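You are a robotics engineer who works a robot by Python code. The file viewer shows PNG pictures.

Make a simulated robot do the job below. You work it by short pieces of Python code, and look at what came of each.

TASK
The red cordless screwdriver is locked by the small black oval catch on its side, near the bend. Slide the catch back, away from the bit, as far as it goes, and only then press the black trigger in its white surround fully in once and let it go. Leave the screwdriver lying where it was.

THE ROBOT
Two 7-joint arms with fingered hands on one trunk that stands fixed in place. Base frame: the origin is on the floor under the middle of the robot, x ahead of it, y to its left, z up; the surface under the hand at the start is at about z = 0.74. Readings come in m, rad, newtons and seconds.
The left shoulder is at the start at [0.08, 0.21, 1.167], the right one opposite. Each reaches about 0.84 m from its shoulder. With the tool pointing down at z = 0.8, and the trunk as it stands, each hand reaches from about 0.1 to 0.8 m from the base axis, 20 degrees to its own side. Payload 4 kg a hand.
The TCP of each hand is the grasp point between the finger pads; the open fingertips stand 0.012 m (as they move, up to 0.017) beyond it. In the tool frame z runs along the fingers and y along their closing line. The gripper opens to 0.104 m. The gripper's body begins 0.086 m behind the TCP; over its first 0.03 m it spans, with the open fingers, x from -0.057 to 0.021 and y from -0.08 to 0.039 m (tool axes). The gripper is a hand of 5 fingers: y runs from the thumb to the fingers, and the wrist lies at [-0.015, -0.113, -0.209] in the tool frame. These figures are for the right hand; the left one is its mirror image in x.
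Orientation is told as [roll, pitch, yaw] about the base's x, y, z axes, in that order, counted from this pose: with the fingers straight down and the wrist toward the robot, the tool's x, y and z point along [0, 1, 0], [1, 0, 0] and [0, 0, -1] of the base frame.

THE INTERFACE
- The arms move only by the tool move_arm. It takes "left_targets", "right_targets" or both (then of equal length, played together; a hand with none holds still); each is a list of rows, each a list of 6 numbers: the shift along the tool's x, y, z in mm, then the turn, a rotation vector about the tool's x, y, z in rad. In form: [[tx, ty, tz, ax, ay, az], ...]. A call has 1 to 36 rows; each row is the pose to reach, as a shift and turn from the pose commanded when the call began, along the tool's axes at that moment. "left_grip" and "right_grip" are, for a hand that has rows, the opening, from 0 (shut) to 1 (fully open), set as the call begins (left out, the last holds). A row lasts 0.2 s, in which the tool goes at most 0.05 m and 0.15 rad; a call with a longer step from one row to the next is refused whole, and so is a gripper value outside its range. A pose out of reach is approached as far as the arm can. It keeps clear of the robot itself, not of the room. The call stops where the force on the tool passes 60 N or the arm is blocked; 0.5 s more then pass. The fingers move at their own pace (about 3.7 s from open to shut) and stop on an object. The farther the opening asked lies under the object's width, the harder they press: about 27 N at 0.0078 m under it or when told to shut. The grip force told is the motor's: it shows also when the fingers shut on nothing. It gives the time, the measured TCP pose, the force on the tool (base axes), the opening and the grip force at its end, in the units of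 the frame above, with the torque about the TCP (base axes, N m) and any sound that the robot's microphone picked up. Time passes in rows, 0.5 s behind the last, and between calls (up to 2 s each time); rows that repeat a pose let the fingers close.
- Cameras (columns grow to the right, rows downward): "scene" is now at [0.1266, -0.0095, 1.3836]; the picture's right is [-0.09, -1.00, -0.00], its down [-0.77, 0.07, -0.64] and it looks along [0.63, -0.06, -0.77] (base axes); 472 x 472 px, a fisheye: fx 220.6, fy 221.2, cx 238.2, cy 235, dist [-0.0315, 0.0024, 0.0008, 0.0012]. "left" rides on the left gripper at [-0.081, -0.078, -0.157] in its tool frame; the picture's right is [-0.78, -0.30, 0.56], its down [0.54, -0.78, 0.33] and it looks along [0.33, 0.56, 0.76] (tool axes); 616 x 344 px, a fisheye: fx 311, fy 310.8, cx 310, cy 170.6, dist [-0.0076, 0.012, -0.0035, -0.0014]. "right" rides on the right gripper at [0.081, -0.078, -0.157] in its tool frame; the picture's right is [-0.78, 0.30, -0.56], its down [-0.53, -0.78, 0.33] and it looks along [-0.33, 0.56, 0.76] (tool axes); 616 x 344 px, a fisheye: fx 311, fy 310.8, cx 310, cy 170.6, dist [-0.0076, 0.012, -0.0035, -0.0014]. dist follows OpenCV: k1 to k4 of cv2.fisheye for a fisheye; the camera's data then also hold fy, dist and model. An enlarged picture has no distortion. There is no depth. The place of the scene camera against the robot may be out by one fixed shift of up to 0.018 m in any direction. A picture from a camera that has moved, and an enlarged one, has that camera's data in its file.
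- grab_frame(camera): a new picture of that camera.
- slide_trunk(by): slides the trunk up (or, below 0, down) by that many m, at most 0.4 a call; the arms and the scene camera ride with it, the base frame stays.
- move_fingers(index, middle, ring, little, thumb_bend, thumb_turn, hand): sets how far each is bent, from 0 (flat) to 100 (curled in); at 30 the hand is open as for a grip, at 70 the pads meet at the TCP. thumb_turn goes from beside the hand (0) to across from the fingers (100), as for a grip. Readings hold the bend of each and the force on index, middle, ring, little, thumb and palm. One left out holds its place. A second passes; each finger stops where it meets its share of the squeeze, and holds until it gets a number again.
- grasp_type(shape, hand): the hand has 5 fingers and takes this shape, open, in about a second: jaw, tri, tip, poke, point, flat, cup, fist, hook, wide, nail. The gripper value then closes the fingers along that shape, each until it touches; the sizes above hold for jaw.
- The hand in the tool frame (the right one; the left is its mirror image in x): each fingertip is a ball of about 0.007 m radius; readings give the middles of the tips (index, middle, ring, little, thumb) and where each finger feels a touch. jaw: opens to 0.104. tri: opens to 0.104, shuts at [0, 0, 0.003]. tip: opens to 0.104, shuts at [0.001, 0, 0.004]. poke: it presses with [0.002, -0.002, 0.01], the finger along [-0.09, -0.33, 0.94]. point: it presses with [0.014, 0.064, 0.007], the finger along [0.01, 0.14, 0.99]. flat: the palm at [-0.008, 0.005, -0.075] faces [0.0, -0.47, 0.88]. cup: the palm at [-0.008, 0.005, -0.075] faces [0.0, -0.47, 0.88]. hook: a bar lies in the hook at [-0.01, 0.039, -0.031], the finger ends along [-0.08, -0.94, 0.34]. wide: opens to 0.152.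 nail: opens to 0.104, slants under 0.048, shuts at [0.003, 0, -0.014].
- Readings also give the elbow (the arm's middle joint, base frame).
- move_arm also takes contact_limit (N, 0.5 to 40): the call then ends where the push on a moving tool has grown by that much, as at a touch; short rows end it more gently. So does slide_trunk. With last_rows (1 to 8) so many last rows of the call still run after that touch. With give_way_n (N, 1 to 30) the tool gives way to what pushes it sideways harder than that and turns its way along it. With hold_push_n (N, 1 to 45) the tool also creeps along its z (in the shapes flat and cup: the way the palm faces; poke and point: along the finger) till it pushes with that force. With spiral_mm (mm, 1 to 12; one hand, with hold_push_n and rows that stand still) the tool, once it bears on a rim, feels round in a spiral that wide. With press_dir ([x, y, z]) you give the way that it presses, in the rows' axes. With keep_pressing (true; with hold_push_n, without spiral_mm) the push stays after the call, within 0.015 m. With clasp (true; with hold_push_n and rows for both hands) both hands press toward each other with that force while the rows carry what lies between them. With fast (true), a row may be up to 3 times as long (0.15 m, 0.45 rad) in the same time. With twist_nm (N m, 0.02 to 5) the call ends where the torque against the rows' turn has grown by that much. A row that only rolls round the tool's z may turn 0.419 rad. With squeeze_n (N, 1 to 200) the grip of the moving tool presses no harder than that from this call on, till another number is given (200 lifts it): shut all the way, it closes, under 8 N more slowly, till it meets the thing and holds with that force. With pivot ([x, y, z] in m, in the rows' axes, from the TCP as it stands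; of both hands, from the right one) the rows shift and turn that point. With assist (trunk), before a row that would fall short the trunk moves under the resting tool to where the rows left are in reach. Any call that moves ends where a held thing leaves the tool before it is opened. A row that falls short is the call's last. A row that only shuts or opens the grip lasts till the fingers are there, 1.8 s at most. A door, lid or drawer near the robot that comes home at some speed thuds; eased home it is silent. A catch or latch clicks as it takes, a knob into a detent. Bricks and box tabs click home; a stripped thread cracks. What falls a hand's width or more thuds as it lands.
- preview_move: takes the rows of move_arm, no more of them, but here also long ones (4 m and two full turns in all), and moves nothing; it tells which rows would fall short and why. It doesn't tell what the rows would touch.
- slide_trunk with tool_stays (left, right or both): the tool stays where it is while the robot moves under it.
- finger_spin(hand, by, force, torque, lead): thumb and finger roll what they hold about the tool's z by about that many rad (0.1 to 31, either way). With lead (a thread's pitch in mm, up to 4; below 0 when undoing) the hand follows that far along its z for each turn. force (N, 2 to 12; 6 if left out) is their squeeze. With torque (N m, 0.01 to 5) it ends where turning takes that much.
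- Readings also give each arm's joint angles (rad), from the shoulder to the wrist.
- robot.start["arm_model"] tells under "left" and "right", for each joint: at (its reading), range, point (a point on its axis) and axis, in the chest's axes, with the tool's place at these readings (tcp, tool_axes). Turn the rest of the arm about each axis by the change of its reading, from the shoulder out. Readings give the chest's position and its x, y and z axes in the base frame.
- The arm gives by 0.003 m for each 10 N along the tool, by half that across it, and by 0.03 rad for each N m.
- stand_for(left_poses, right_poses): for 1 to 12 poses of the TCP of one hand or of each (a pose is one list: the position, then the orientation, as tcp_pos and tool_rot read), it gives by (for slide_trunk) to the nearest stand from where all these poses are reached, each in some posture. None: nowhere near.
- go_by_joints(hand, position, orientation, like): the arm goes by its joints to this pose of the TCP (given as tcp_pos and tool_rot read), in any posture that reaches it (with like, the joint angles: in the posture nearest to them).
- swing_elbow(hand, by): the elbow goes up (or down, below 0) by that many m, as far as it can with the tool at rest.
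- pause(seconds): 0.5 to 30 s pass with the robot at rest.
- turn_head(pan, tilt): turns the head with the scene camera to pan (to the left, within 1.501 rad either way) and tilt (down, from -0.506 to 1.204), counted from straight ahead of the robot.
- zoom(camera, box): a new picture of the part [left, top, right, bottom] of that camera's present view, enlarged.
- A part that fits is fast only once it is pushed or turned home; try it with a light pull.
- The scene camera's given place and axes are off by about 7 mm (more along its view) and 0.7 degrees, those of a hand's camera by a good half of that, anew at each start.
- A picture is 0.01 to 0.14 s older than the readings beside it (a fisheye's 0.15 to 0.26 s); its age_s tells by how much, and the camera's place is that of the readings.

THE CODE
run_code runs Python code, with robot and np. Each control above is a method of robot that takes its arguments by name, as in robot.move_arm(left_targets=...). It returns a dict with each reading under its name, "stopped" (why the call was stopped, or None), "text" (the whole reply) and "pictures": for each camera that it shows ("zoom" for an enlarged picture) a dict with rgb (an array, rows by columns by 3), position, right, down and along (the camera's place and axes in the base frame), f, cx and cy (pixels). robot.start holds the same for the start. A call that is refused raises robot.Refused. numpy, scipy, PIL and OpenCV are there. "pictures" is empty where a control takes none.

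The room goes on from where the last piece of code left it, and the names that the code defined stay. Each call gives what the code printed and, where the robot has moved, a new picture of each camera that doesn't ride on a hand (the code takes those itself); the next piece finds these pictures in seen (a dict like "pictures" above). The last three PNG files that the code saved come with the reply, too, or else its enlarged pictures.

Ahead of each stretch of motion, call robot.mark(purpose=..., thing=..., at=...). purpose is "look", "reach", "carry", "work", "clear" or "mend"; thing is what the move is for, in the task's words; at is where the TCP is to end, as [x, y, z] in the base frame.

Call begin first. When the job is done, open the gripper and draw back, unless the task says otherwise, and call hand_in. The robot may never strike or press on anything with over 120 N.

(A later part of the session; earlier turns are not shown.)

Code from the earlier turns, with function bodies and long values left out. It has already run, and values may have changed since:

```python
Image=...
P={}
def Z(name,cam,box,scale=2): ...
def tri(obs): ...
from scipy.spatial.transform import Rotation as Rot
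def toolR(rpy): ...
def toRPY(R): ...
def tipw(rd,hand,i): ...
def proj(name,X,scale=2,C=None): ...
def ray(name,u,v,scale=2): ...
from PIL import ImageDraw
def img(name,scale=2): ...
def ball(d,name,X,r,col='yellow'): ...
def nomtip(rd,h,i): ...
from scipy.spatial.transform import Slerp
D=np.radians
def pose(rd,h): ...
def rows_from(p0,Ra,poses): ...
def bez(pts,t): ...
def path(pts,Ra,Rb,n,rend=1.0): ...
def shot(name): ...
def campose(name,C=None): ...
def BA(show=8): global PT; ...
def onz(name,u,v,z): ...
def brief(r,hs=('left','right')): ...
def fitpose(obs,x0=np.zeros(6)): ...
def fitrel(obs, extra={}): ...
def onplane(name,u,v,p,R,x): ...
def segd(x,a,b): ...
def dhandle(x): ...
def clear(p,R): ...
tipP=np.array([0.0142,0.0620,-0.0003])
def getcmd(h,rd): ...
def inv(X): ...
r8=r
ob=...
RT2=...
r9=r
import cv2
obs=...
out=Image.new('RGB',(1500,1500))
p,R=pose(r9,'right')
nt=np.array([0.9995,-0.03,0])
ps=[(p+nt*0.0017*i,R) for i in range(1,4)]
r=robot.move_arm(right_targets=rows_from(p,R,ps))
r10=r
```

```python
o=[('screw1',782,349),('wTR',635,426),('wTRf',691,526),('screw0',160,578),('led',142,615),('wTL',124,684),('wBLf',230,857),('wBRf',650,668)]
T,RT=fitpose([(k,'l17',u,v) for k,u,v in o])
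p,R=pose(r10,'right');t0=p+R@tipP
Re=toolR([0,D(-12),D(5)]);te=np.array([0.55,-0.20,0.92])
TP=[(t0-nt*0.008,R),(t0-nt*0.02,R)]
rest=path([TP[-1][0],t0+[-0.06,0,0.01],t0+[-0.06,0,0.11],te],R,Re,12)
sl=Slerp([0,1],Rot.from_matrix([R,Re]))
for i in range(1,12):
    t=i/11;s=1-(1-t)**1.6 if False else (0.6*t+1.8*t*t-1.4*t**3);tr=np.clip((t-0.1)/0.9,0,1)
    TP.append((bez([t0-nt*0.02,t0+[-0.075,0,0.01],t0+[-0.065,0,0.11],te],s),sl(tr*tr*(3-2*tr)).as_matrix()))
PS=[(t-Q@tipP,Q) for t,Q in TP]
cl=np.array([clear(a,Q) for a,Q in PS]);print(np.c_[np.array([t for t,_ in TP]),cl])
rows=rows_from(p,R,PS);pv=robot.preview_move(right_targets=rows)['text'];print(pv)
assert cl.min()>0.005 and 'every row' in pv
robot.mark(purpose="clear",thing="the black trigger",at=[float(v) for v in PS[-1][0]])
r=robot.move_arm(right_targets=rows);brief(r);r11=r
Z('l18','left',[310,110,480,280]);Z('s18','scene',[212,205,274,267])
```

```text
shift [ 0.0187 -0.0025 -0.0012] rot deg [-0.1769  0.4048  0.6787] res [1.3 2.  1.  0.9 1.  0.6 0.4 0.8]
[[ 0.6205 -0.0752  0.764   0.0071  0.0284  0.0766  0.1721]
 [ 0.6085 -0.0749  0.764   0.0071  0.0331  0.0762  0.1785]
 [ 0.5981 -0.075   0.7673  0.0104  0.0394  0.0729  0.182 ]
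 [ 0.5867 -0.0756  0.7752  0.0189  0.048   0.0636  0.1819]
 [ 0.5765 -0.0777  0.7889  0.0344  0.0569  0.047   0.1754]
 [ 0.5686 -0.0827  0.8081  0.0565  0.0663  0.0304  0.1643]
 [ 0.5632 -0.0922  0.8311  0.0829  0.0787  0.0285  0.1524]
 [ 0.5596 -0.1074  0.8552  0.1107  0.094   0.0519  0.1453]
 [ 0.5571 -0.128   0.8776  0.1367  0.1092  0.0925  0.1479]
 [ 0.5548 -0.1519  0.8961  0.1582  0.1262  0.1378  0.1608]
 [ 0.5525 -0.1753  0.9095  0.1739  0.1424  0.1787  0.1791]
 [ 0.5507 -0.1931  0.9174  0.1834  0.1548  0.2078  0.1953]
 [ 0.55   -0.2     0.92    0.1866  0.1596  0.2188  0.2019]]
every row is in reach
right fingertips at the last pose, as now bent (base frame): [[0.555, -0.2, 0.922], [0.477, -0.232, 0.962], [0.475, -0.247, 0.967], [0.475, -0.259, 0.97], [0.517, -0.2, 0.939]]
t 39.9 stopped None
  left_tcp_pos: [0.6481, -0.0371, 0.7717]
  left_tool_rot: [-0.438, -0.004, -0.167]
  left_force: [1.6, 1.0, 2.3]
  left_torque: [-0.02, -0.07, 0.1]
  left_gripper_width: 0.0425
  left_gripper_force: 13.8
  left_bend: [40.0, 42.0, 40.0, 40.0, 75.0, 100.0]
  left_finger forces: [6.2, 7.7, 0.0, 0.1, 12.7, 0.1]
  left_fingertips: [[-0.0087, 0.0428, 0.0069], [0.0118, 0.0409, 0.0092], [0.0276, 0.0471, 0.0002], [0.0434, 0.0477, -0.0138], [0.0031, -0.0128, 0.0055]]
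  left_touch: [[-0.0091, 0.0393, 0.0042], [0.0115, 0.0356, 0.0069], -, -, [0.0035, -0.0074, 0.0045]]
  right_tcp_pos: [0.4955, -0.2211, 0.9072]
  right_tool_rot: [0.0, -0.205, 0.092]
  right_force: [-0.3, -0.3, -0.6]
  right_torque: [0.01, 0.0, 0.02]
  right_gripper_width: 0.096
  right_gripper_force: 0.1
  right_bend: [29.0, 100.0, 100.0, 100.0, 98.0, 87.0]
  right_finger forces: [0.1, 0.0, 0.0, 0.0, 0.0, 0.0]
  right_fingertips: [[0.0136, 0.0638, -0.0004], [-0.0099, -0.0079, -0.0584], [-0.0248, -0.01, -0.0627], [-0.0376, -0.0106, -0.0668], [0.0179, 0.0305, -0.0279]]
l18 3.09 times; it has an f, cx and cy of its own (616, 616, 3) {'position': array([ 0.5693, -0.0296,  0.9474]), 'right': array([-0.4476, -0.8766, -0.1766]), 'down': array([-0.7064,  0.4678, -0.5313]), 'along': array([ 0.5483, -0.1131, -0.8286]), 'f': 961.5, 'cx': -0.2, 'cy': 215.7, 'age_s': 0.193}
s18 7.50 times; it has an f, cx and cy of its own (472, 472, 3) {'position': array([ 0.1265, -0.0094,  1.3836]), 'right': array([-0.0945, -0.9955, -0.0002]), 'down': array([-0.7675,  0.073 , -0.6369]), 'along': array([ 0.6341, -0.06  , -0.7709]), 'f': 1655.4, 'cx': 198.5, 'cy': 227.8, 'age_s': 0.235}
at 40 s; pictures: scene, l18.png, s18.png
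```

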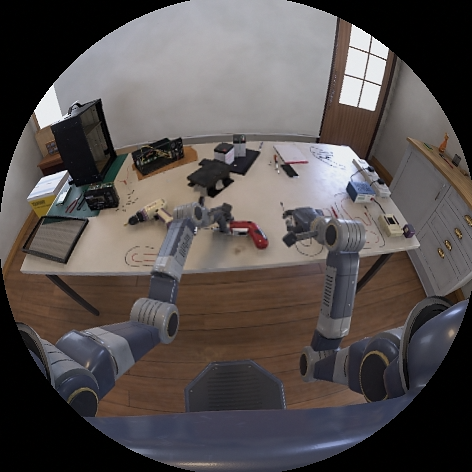

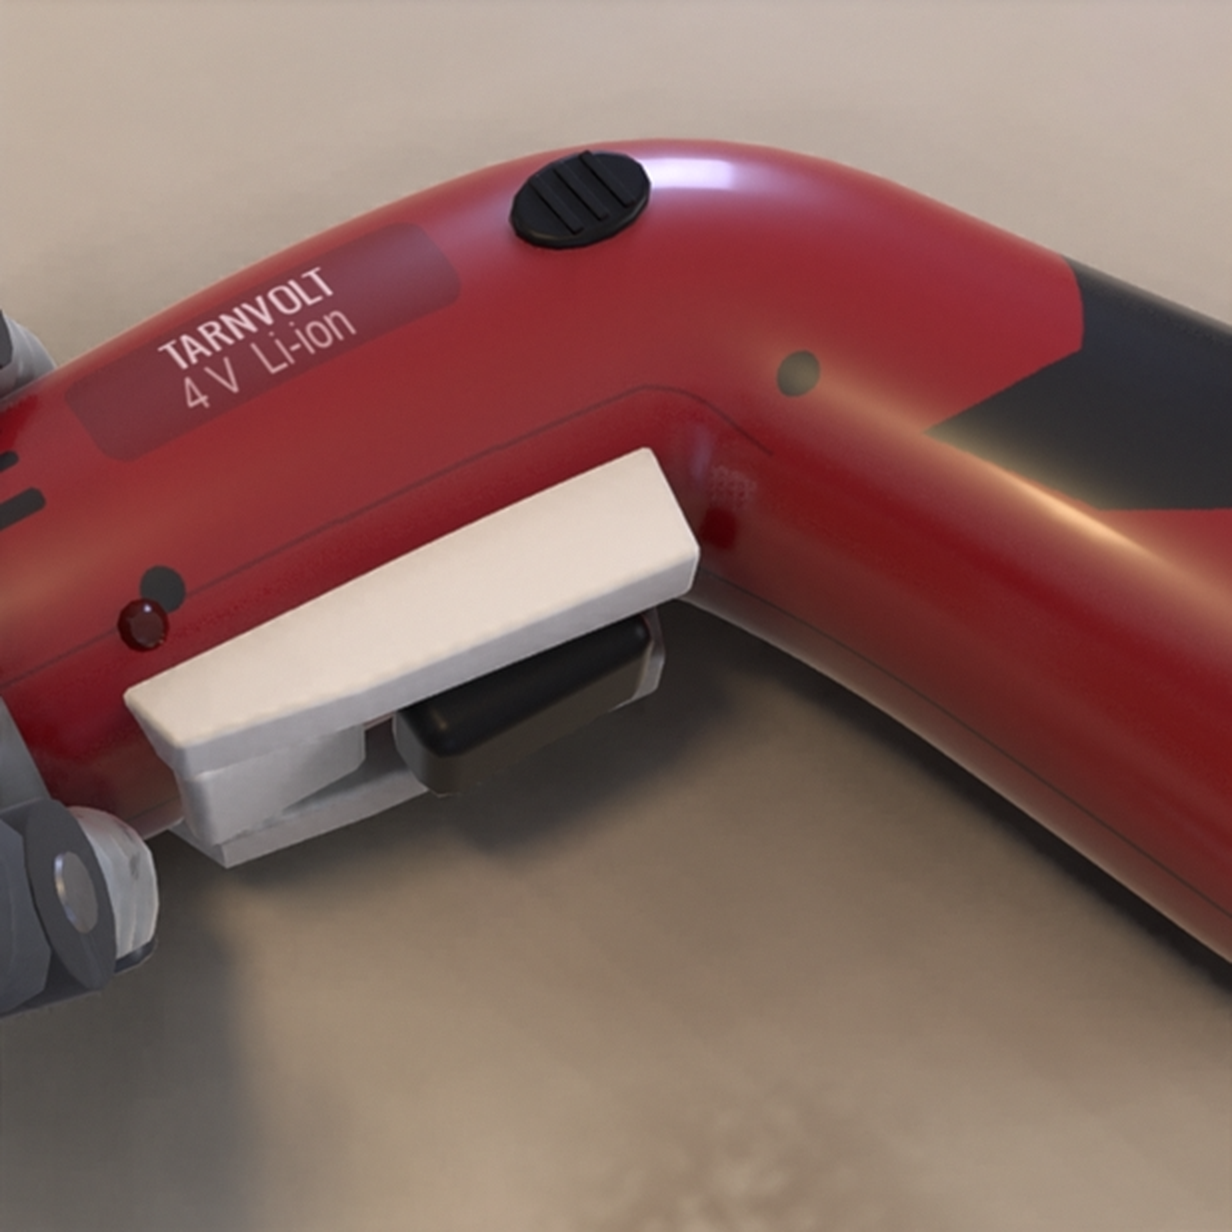

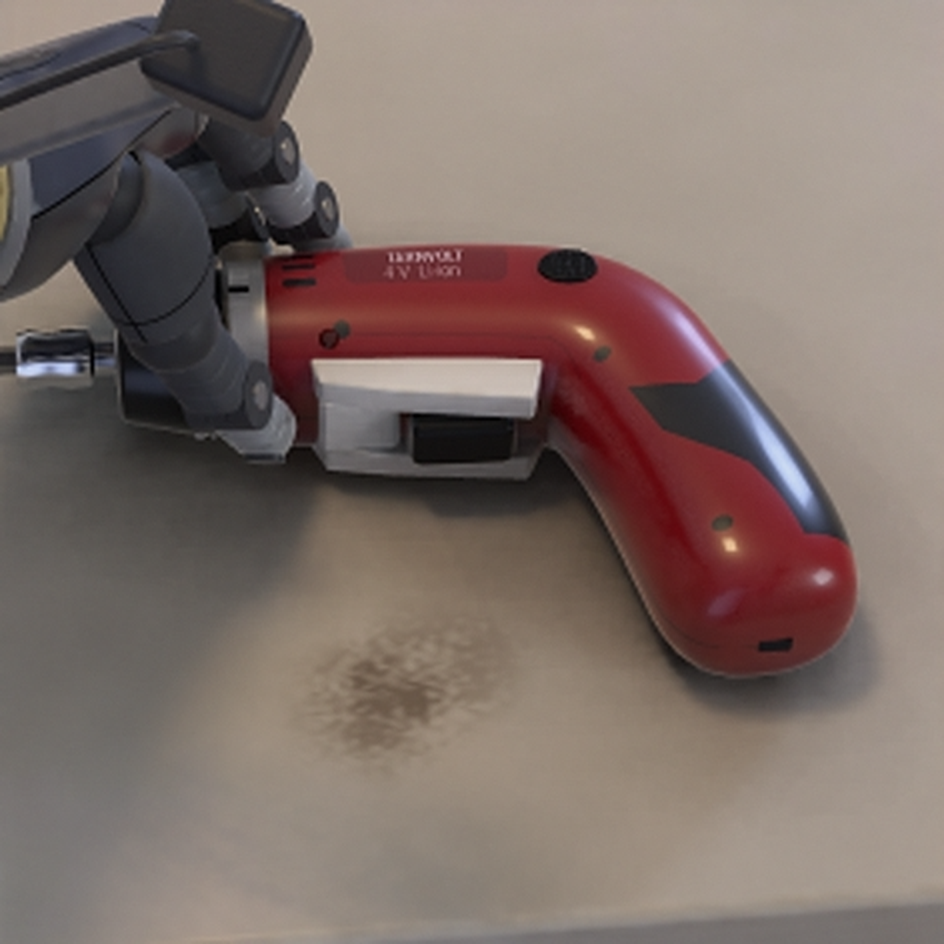

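```python
ob=[('screw1','l18',798,373),('wTR','l18',648,447),('wTRf','l18',699,550),('screw0','l18',162,589),('led','l18',143,624),('wTL','l18',123,693),('wBLf','l18',227,868),
('screw2','s18',722,523),('usb','s18',775,645),('led','s18',329,338),('screw1','s18',602,354),('wTR','s18',542,361),('wBRf','s18',531,479),('wTL','s18',313,361)]
T,RT,E=fitrel(ob,{'catch':[('l18',580,198),('s18',567,265)]})
g=np.array([0.647,-0.05,0.766]);d=g-T(g);d[2]=0;d+=np.array([-0.0015,0,0]);print(d)
p,R=pose(r11,'left')
robot.mark(purpose="mend",thing="the red cordless screwdriver",at=[float(v) for v in p+d])
r=robot.move_arm(left_targets=rows_from(p,R,path([p,p+d],R,R,4)));brief(r,['left']);r12=r
robot.mark(purpose="clear",thing="the red cordless screwdriver",at=[float(v) for v in p+d])
r=robot.move_fingers(hand='left',index=30,middle=30,ring=30,little=30,thumb_bend=50);brief(r,['left']);r13=r
Z('l19','left',[250,90,520,330]);Z('s19','scene',[212,205,274,267])
```

```text
shift [ 0.0122 -0.0037 -0.0011] rot deg [-0.2777  0.0998 -1.5329] res [1.  1.1 1.8 0.5 1.  0.1 1.2 0.9 0.9 1.2 0.7 0.3 1.8 1.1 0.1 0.2]
catch [ 0.6612 -0.1105  0.7891] in model [ 0.6497 -0.1064  0.7901]
[-0.0145  0.0042  0.    ]
t 40.9 stopped None
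  left_tcp_pos: [0.6344, -0.0331, 0.7723]
  left_tool_rot: [-0.438, -0.006, -0.167]
  left_force: [2.1, -1.7, 3.2]
  left_torque: [0.02, -0.1, 0.05]
  left_gripper_width: 0.0425
  left_gripper_force: 13.6
  left_bend: [40.0, 42.0, 40.0, 40.0, 75.0, 100.0]
  left_finger forces: [6.3, 7.9, 0.0, 0.0, 12.4, 0.0]
  left_fingertips: [[-0.0087, 0.0428, 0.0069], [0.0118, 0.0409, 0.0092], [0.0276, 0.0471, 0.0002], [0.0434, 0.0477, -0.0138], [0.0017, -0.013, 0.0054]]
  left_touch: [[-0.0099, 0.0392, 0.005], [0.0118, 0.0367, 0.0079], -, -, [0.0029, -0.0085, 0.0057]]
t 42.2 stopped None
  left_tcp_pos: [0.6326, -0.0326, 0.7698]
  left_tool_rot: [-0.437, 0.002, -0.171]
  left_force: [0.1, 0.3, -0.7]
  left_mean force: [1.03, 0.0, 0.71]
  left_torque: [-0.04, 0.05, 0.01]
  left_gripper_width: 0.079
  left_gripper_force: 0.0
  left_bend: [32.0, 29.0, 30.0, 32.0, 44.0, 100.0]
  left_finger forces: [0.0, 0.1, 0.1, 0.1, 0.1, 0.0]
  left_fingertips: [[-0.0072, 0.0547, 0.0034], [0.0119, 0.0598, 0.0064], [0.0278, 0.0579, -0.0004], [0.0429, 0.0574, -0.0198], [0.0078, -0.0368, 0.0025]]
l19 1.77 times; it has an f, cx and cy of its own (616, 616, 3) {'position': array([ 0.5552, -0.0259,  0.9473]), 'right': array([-0.4516, -0.8748, -0.1757]), 'down': array([-0.7063,  0.4707, -0.5288]), 'along': array([ 0.5453, -0.1148, -0.8304]), 'f': 550.2, 'cx': 118.3, 'cy': 206.2, 'age_s': 0.196}
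s19 7.50 times; it has an f, cx and cy of its own (472, 472, 3) {'position': array([ 0.1266, -0.0094,  1.3836]), 'right': array([-0.0945, -0.9955, -0.0002]), 'down': array([-0.7675,  0.073 , -0.6368]), 'along': array([ 0.634, -0.06 , -0.771]), 'f': 1655.4, 'cx': 198.5, 'cy': 227.8, 'age_s': 0.238}
at 42 s; pictures: scene, l19.png, s19.png
```

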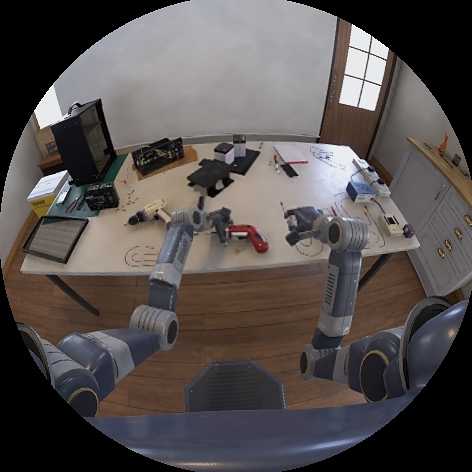

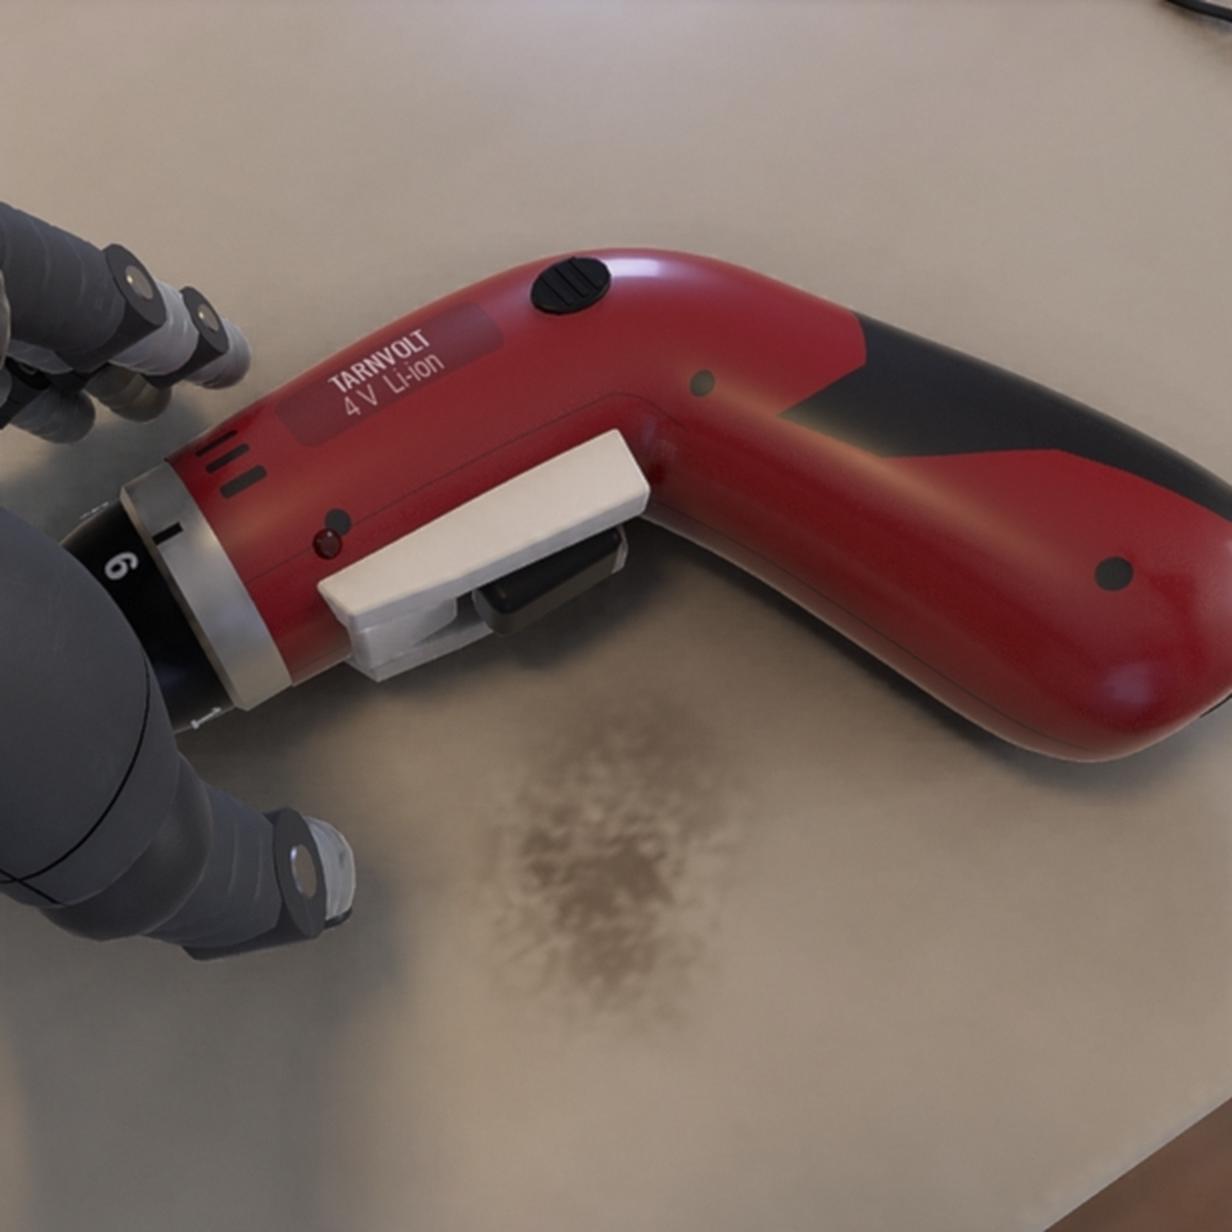

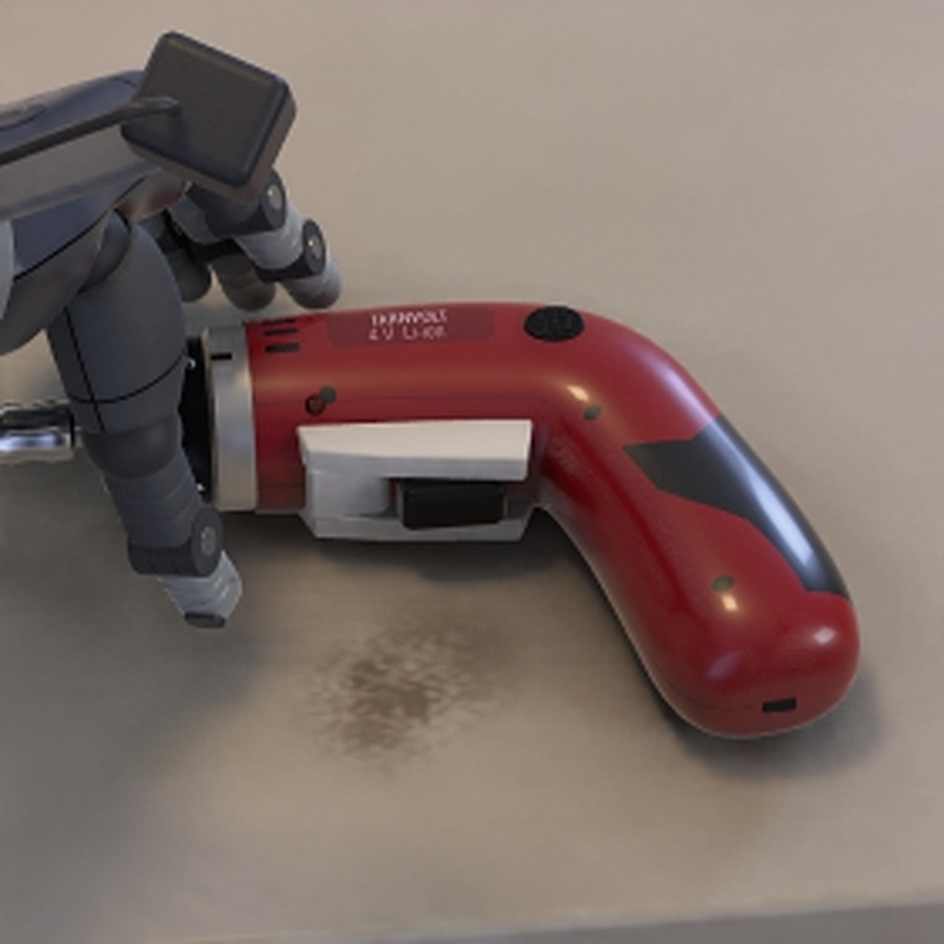

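```python
p,R=pose(r13,'left');pe=np.array([0.53,0.09,0.95])
rows=rows_from(p,R,path([p,p-R[:,2]*0.14,pe],R,toolR([D(-8),0,0]),10))
pv=robot.preview_move(left_targets=rows)['text'];assert 'every row' in pv,pv
robot.mark(purpose="clear",thing="the red cordless screwdriver",at=[float(v) for v in pe])
r=robot.move_arm(left_targets=rows,left_grip=1.0);brief(r);r14=r
Z('s20','scene',[212,205,274,267]);Z('s21','scene',[140,120,340,290])
out=Image.new('RGB',(1888,944));out.paste(img('s0'),(0,0));out.paste(img('s20'),(944,0));out.save('o.png')
```

```text
t 44.7 stopped None
  left_tcp_pos: [0.5317, 0.0902, 0.9503]
  left_tool_rot: [-0.143, -0.006, -0.002]
  left_force: [-0.1, 0.1, -0.6]
  left_torque: [-0.02, -0.03, 0.0]
  left_gripper_width: 0.1028
  left_gripper_force: 0.1
  left_bend: [31.0, 30.0, 30.0, 33.0, 30.0, 97.0]
  left_finger forces: [0.0, 0.1, 0.0, 0.0, 0.1, 0.0]
  left_fingertips: [[-0.0062, 0.0564, 0.0036], [0.0108, 0.059, 0.0045], [0.0281, 0.0597, 0.0001], [0.0418, 0.0537, -0.0166], [0.0004, -0.0583, 0.0018]]
  right_tcp_pos: [0.4957, -0.2212, 0.9074]
  right_tool_rot: [0.0, -0.205, 0.09]
  right_force: [0.8, 0.2, -0.5]
  right_torque: [0.02, 0.01, 0.02]
  right_gripper_width: 0.096
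  right_gripper_force: 0.0
  right_bend: [29.0, 100.0, 100.0, 100.0, 98.0, 87.0]
  right_finger forces: [0.1, 0.0, 0.0, 0.1, 0.0, 0.1]
  right_fingertips: [[0.0136, 0.0638, -0.0004], [-0.0099, -0.0079, -0.0584], [-0.0248, -0.01, -0.0627], [-0.0376, -0.0106, -0.0668], [0.0179, 0.0305, -0.0279]]
s20 7.50 times; it has an f, cx and cy of its own (472, 472, 3) {'position': array([ 0.1262, -0.0092,  1.3836]), 'right': array([-0.0945, -0.9955, -0.0001]), 'down': array([-0.7673,  0.0729, -0.6371]), 'along': array([ 0.6342, -0.0602, -0.7708]), 'f': 1655.4, 'cx': 198.5, 'cy': 227.8, 'age_s': 0.231}
s21 1.93 times; it has an f, cx and cy of its own (472, 472, 3) {'position': array([ 0.1262, -0.0092,  1.3836]), 'right': array([-0.0945, -0.9955, -0.0001]), 'down': array([-0.7673,  0.0729, -0.6371]), 'along': array([ 0.6342, -0.0602, -0.7708]), 'f': 426.4, 'cx': 230.7, 'cy': 312.6, 'age_s': 0.231}
at 45 s; pictures: scene, s20.png, s21.png, o.png
```

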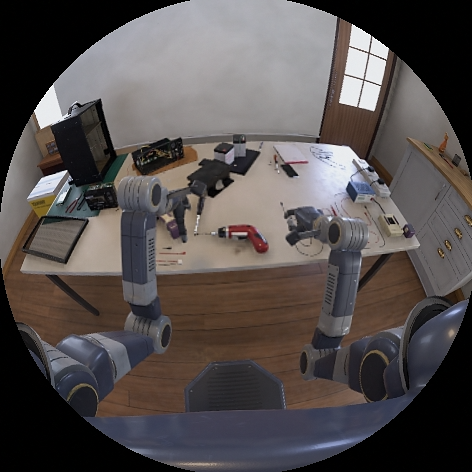

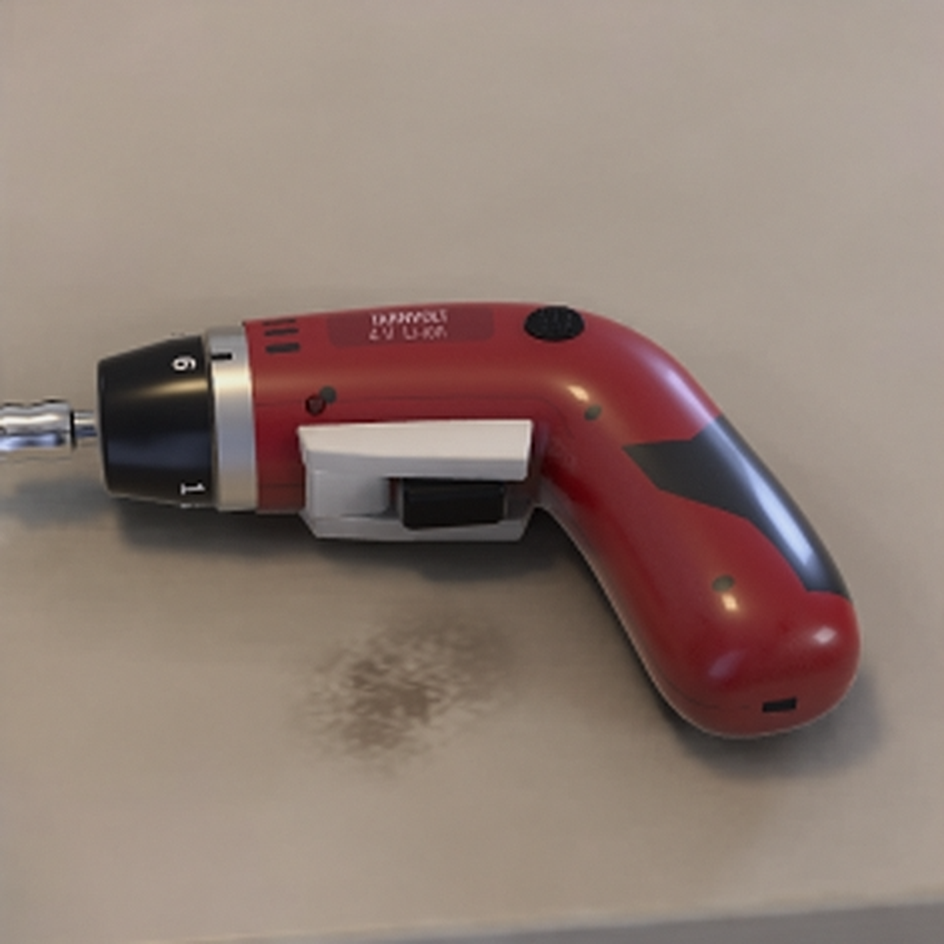

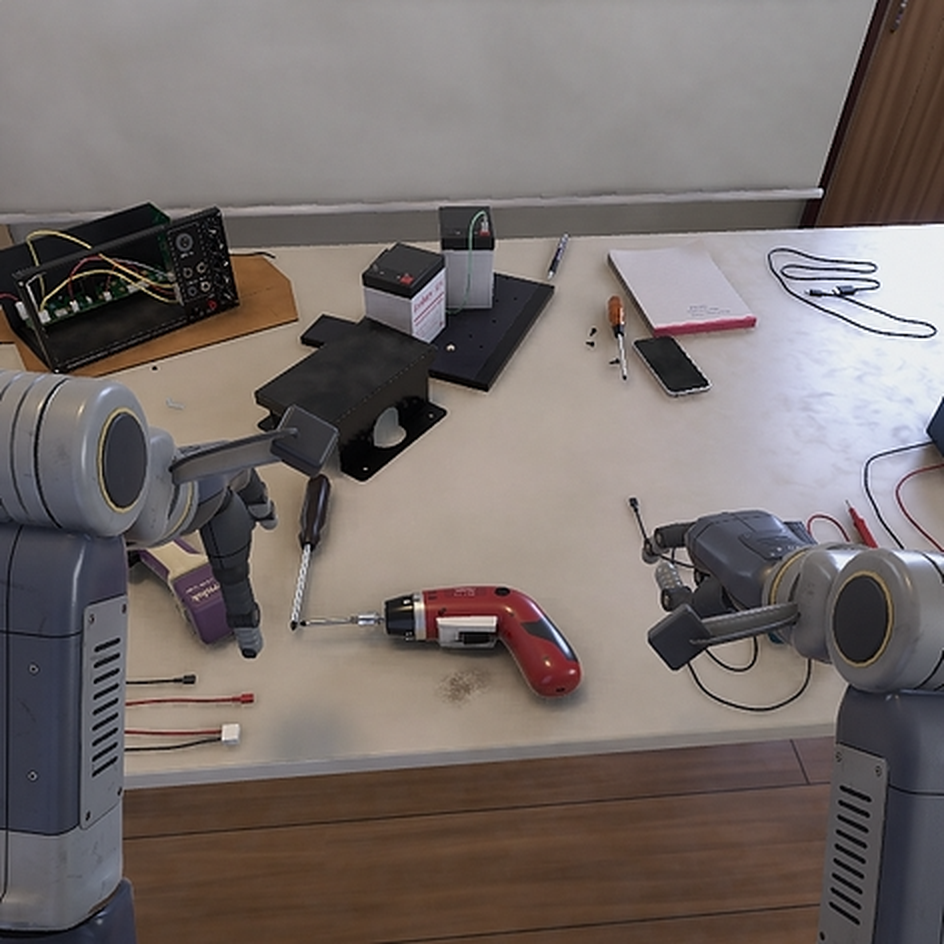

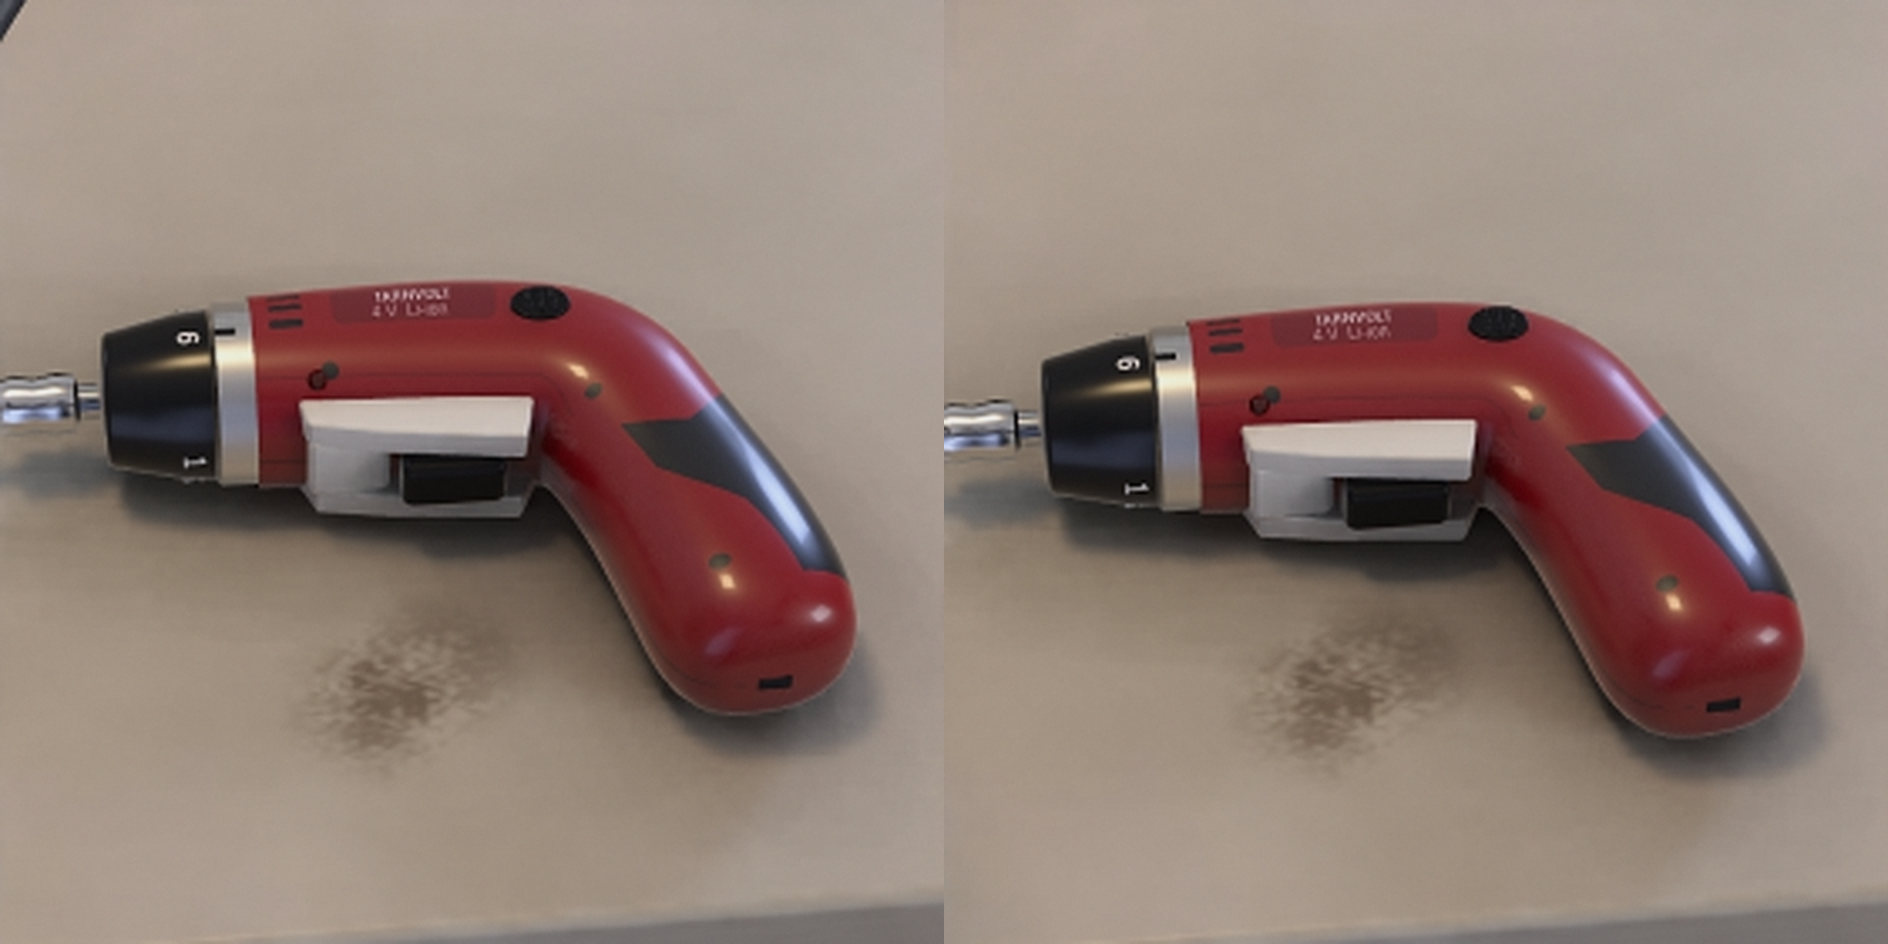

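Request:
hand_in()

```text
Handed in.
```

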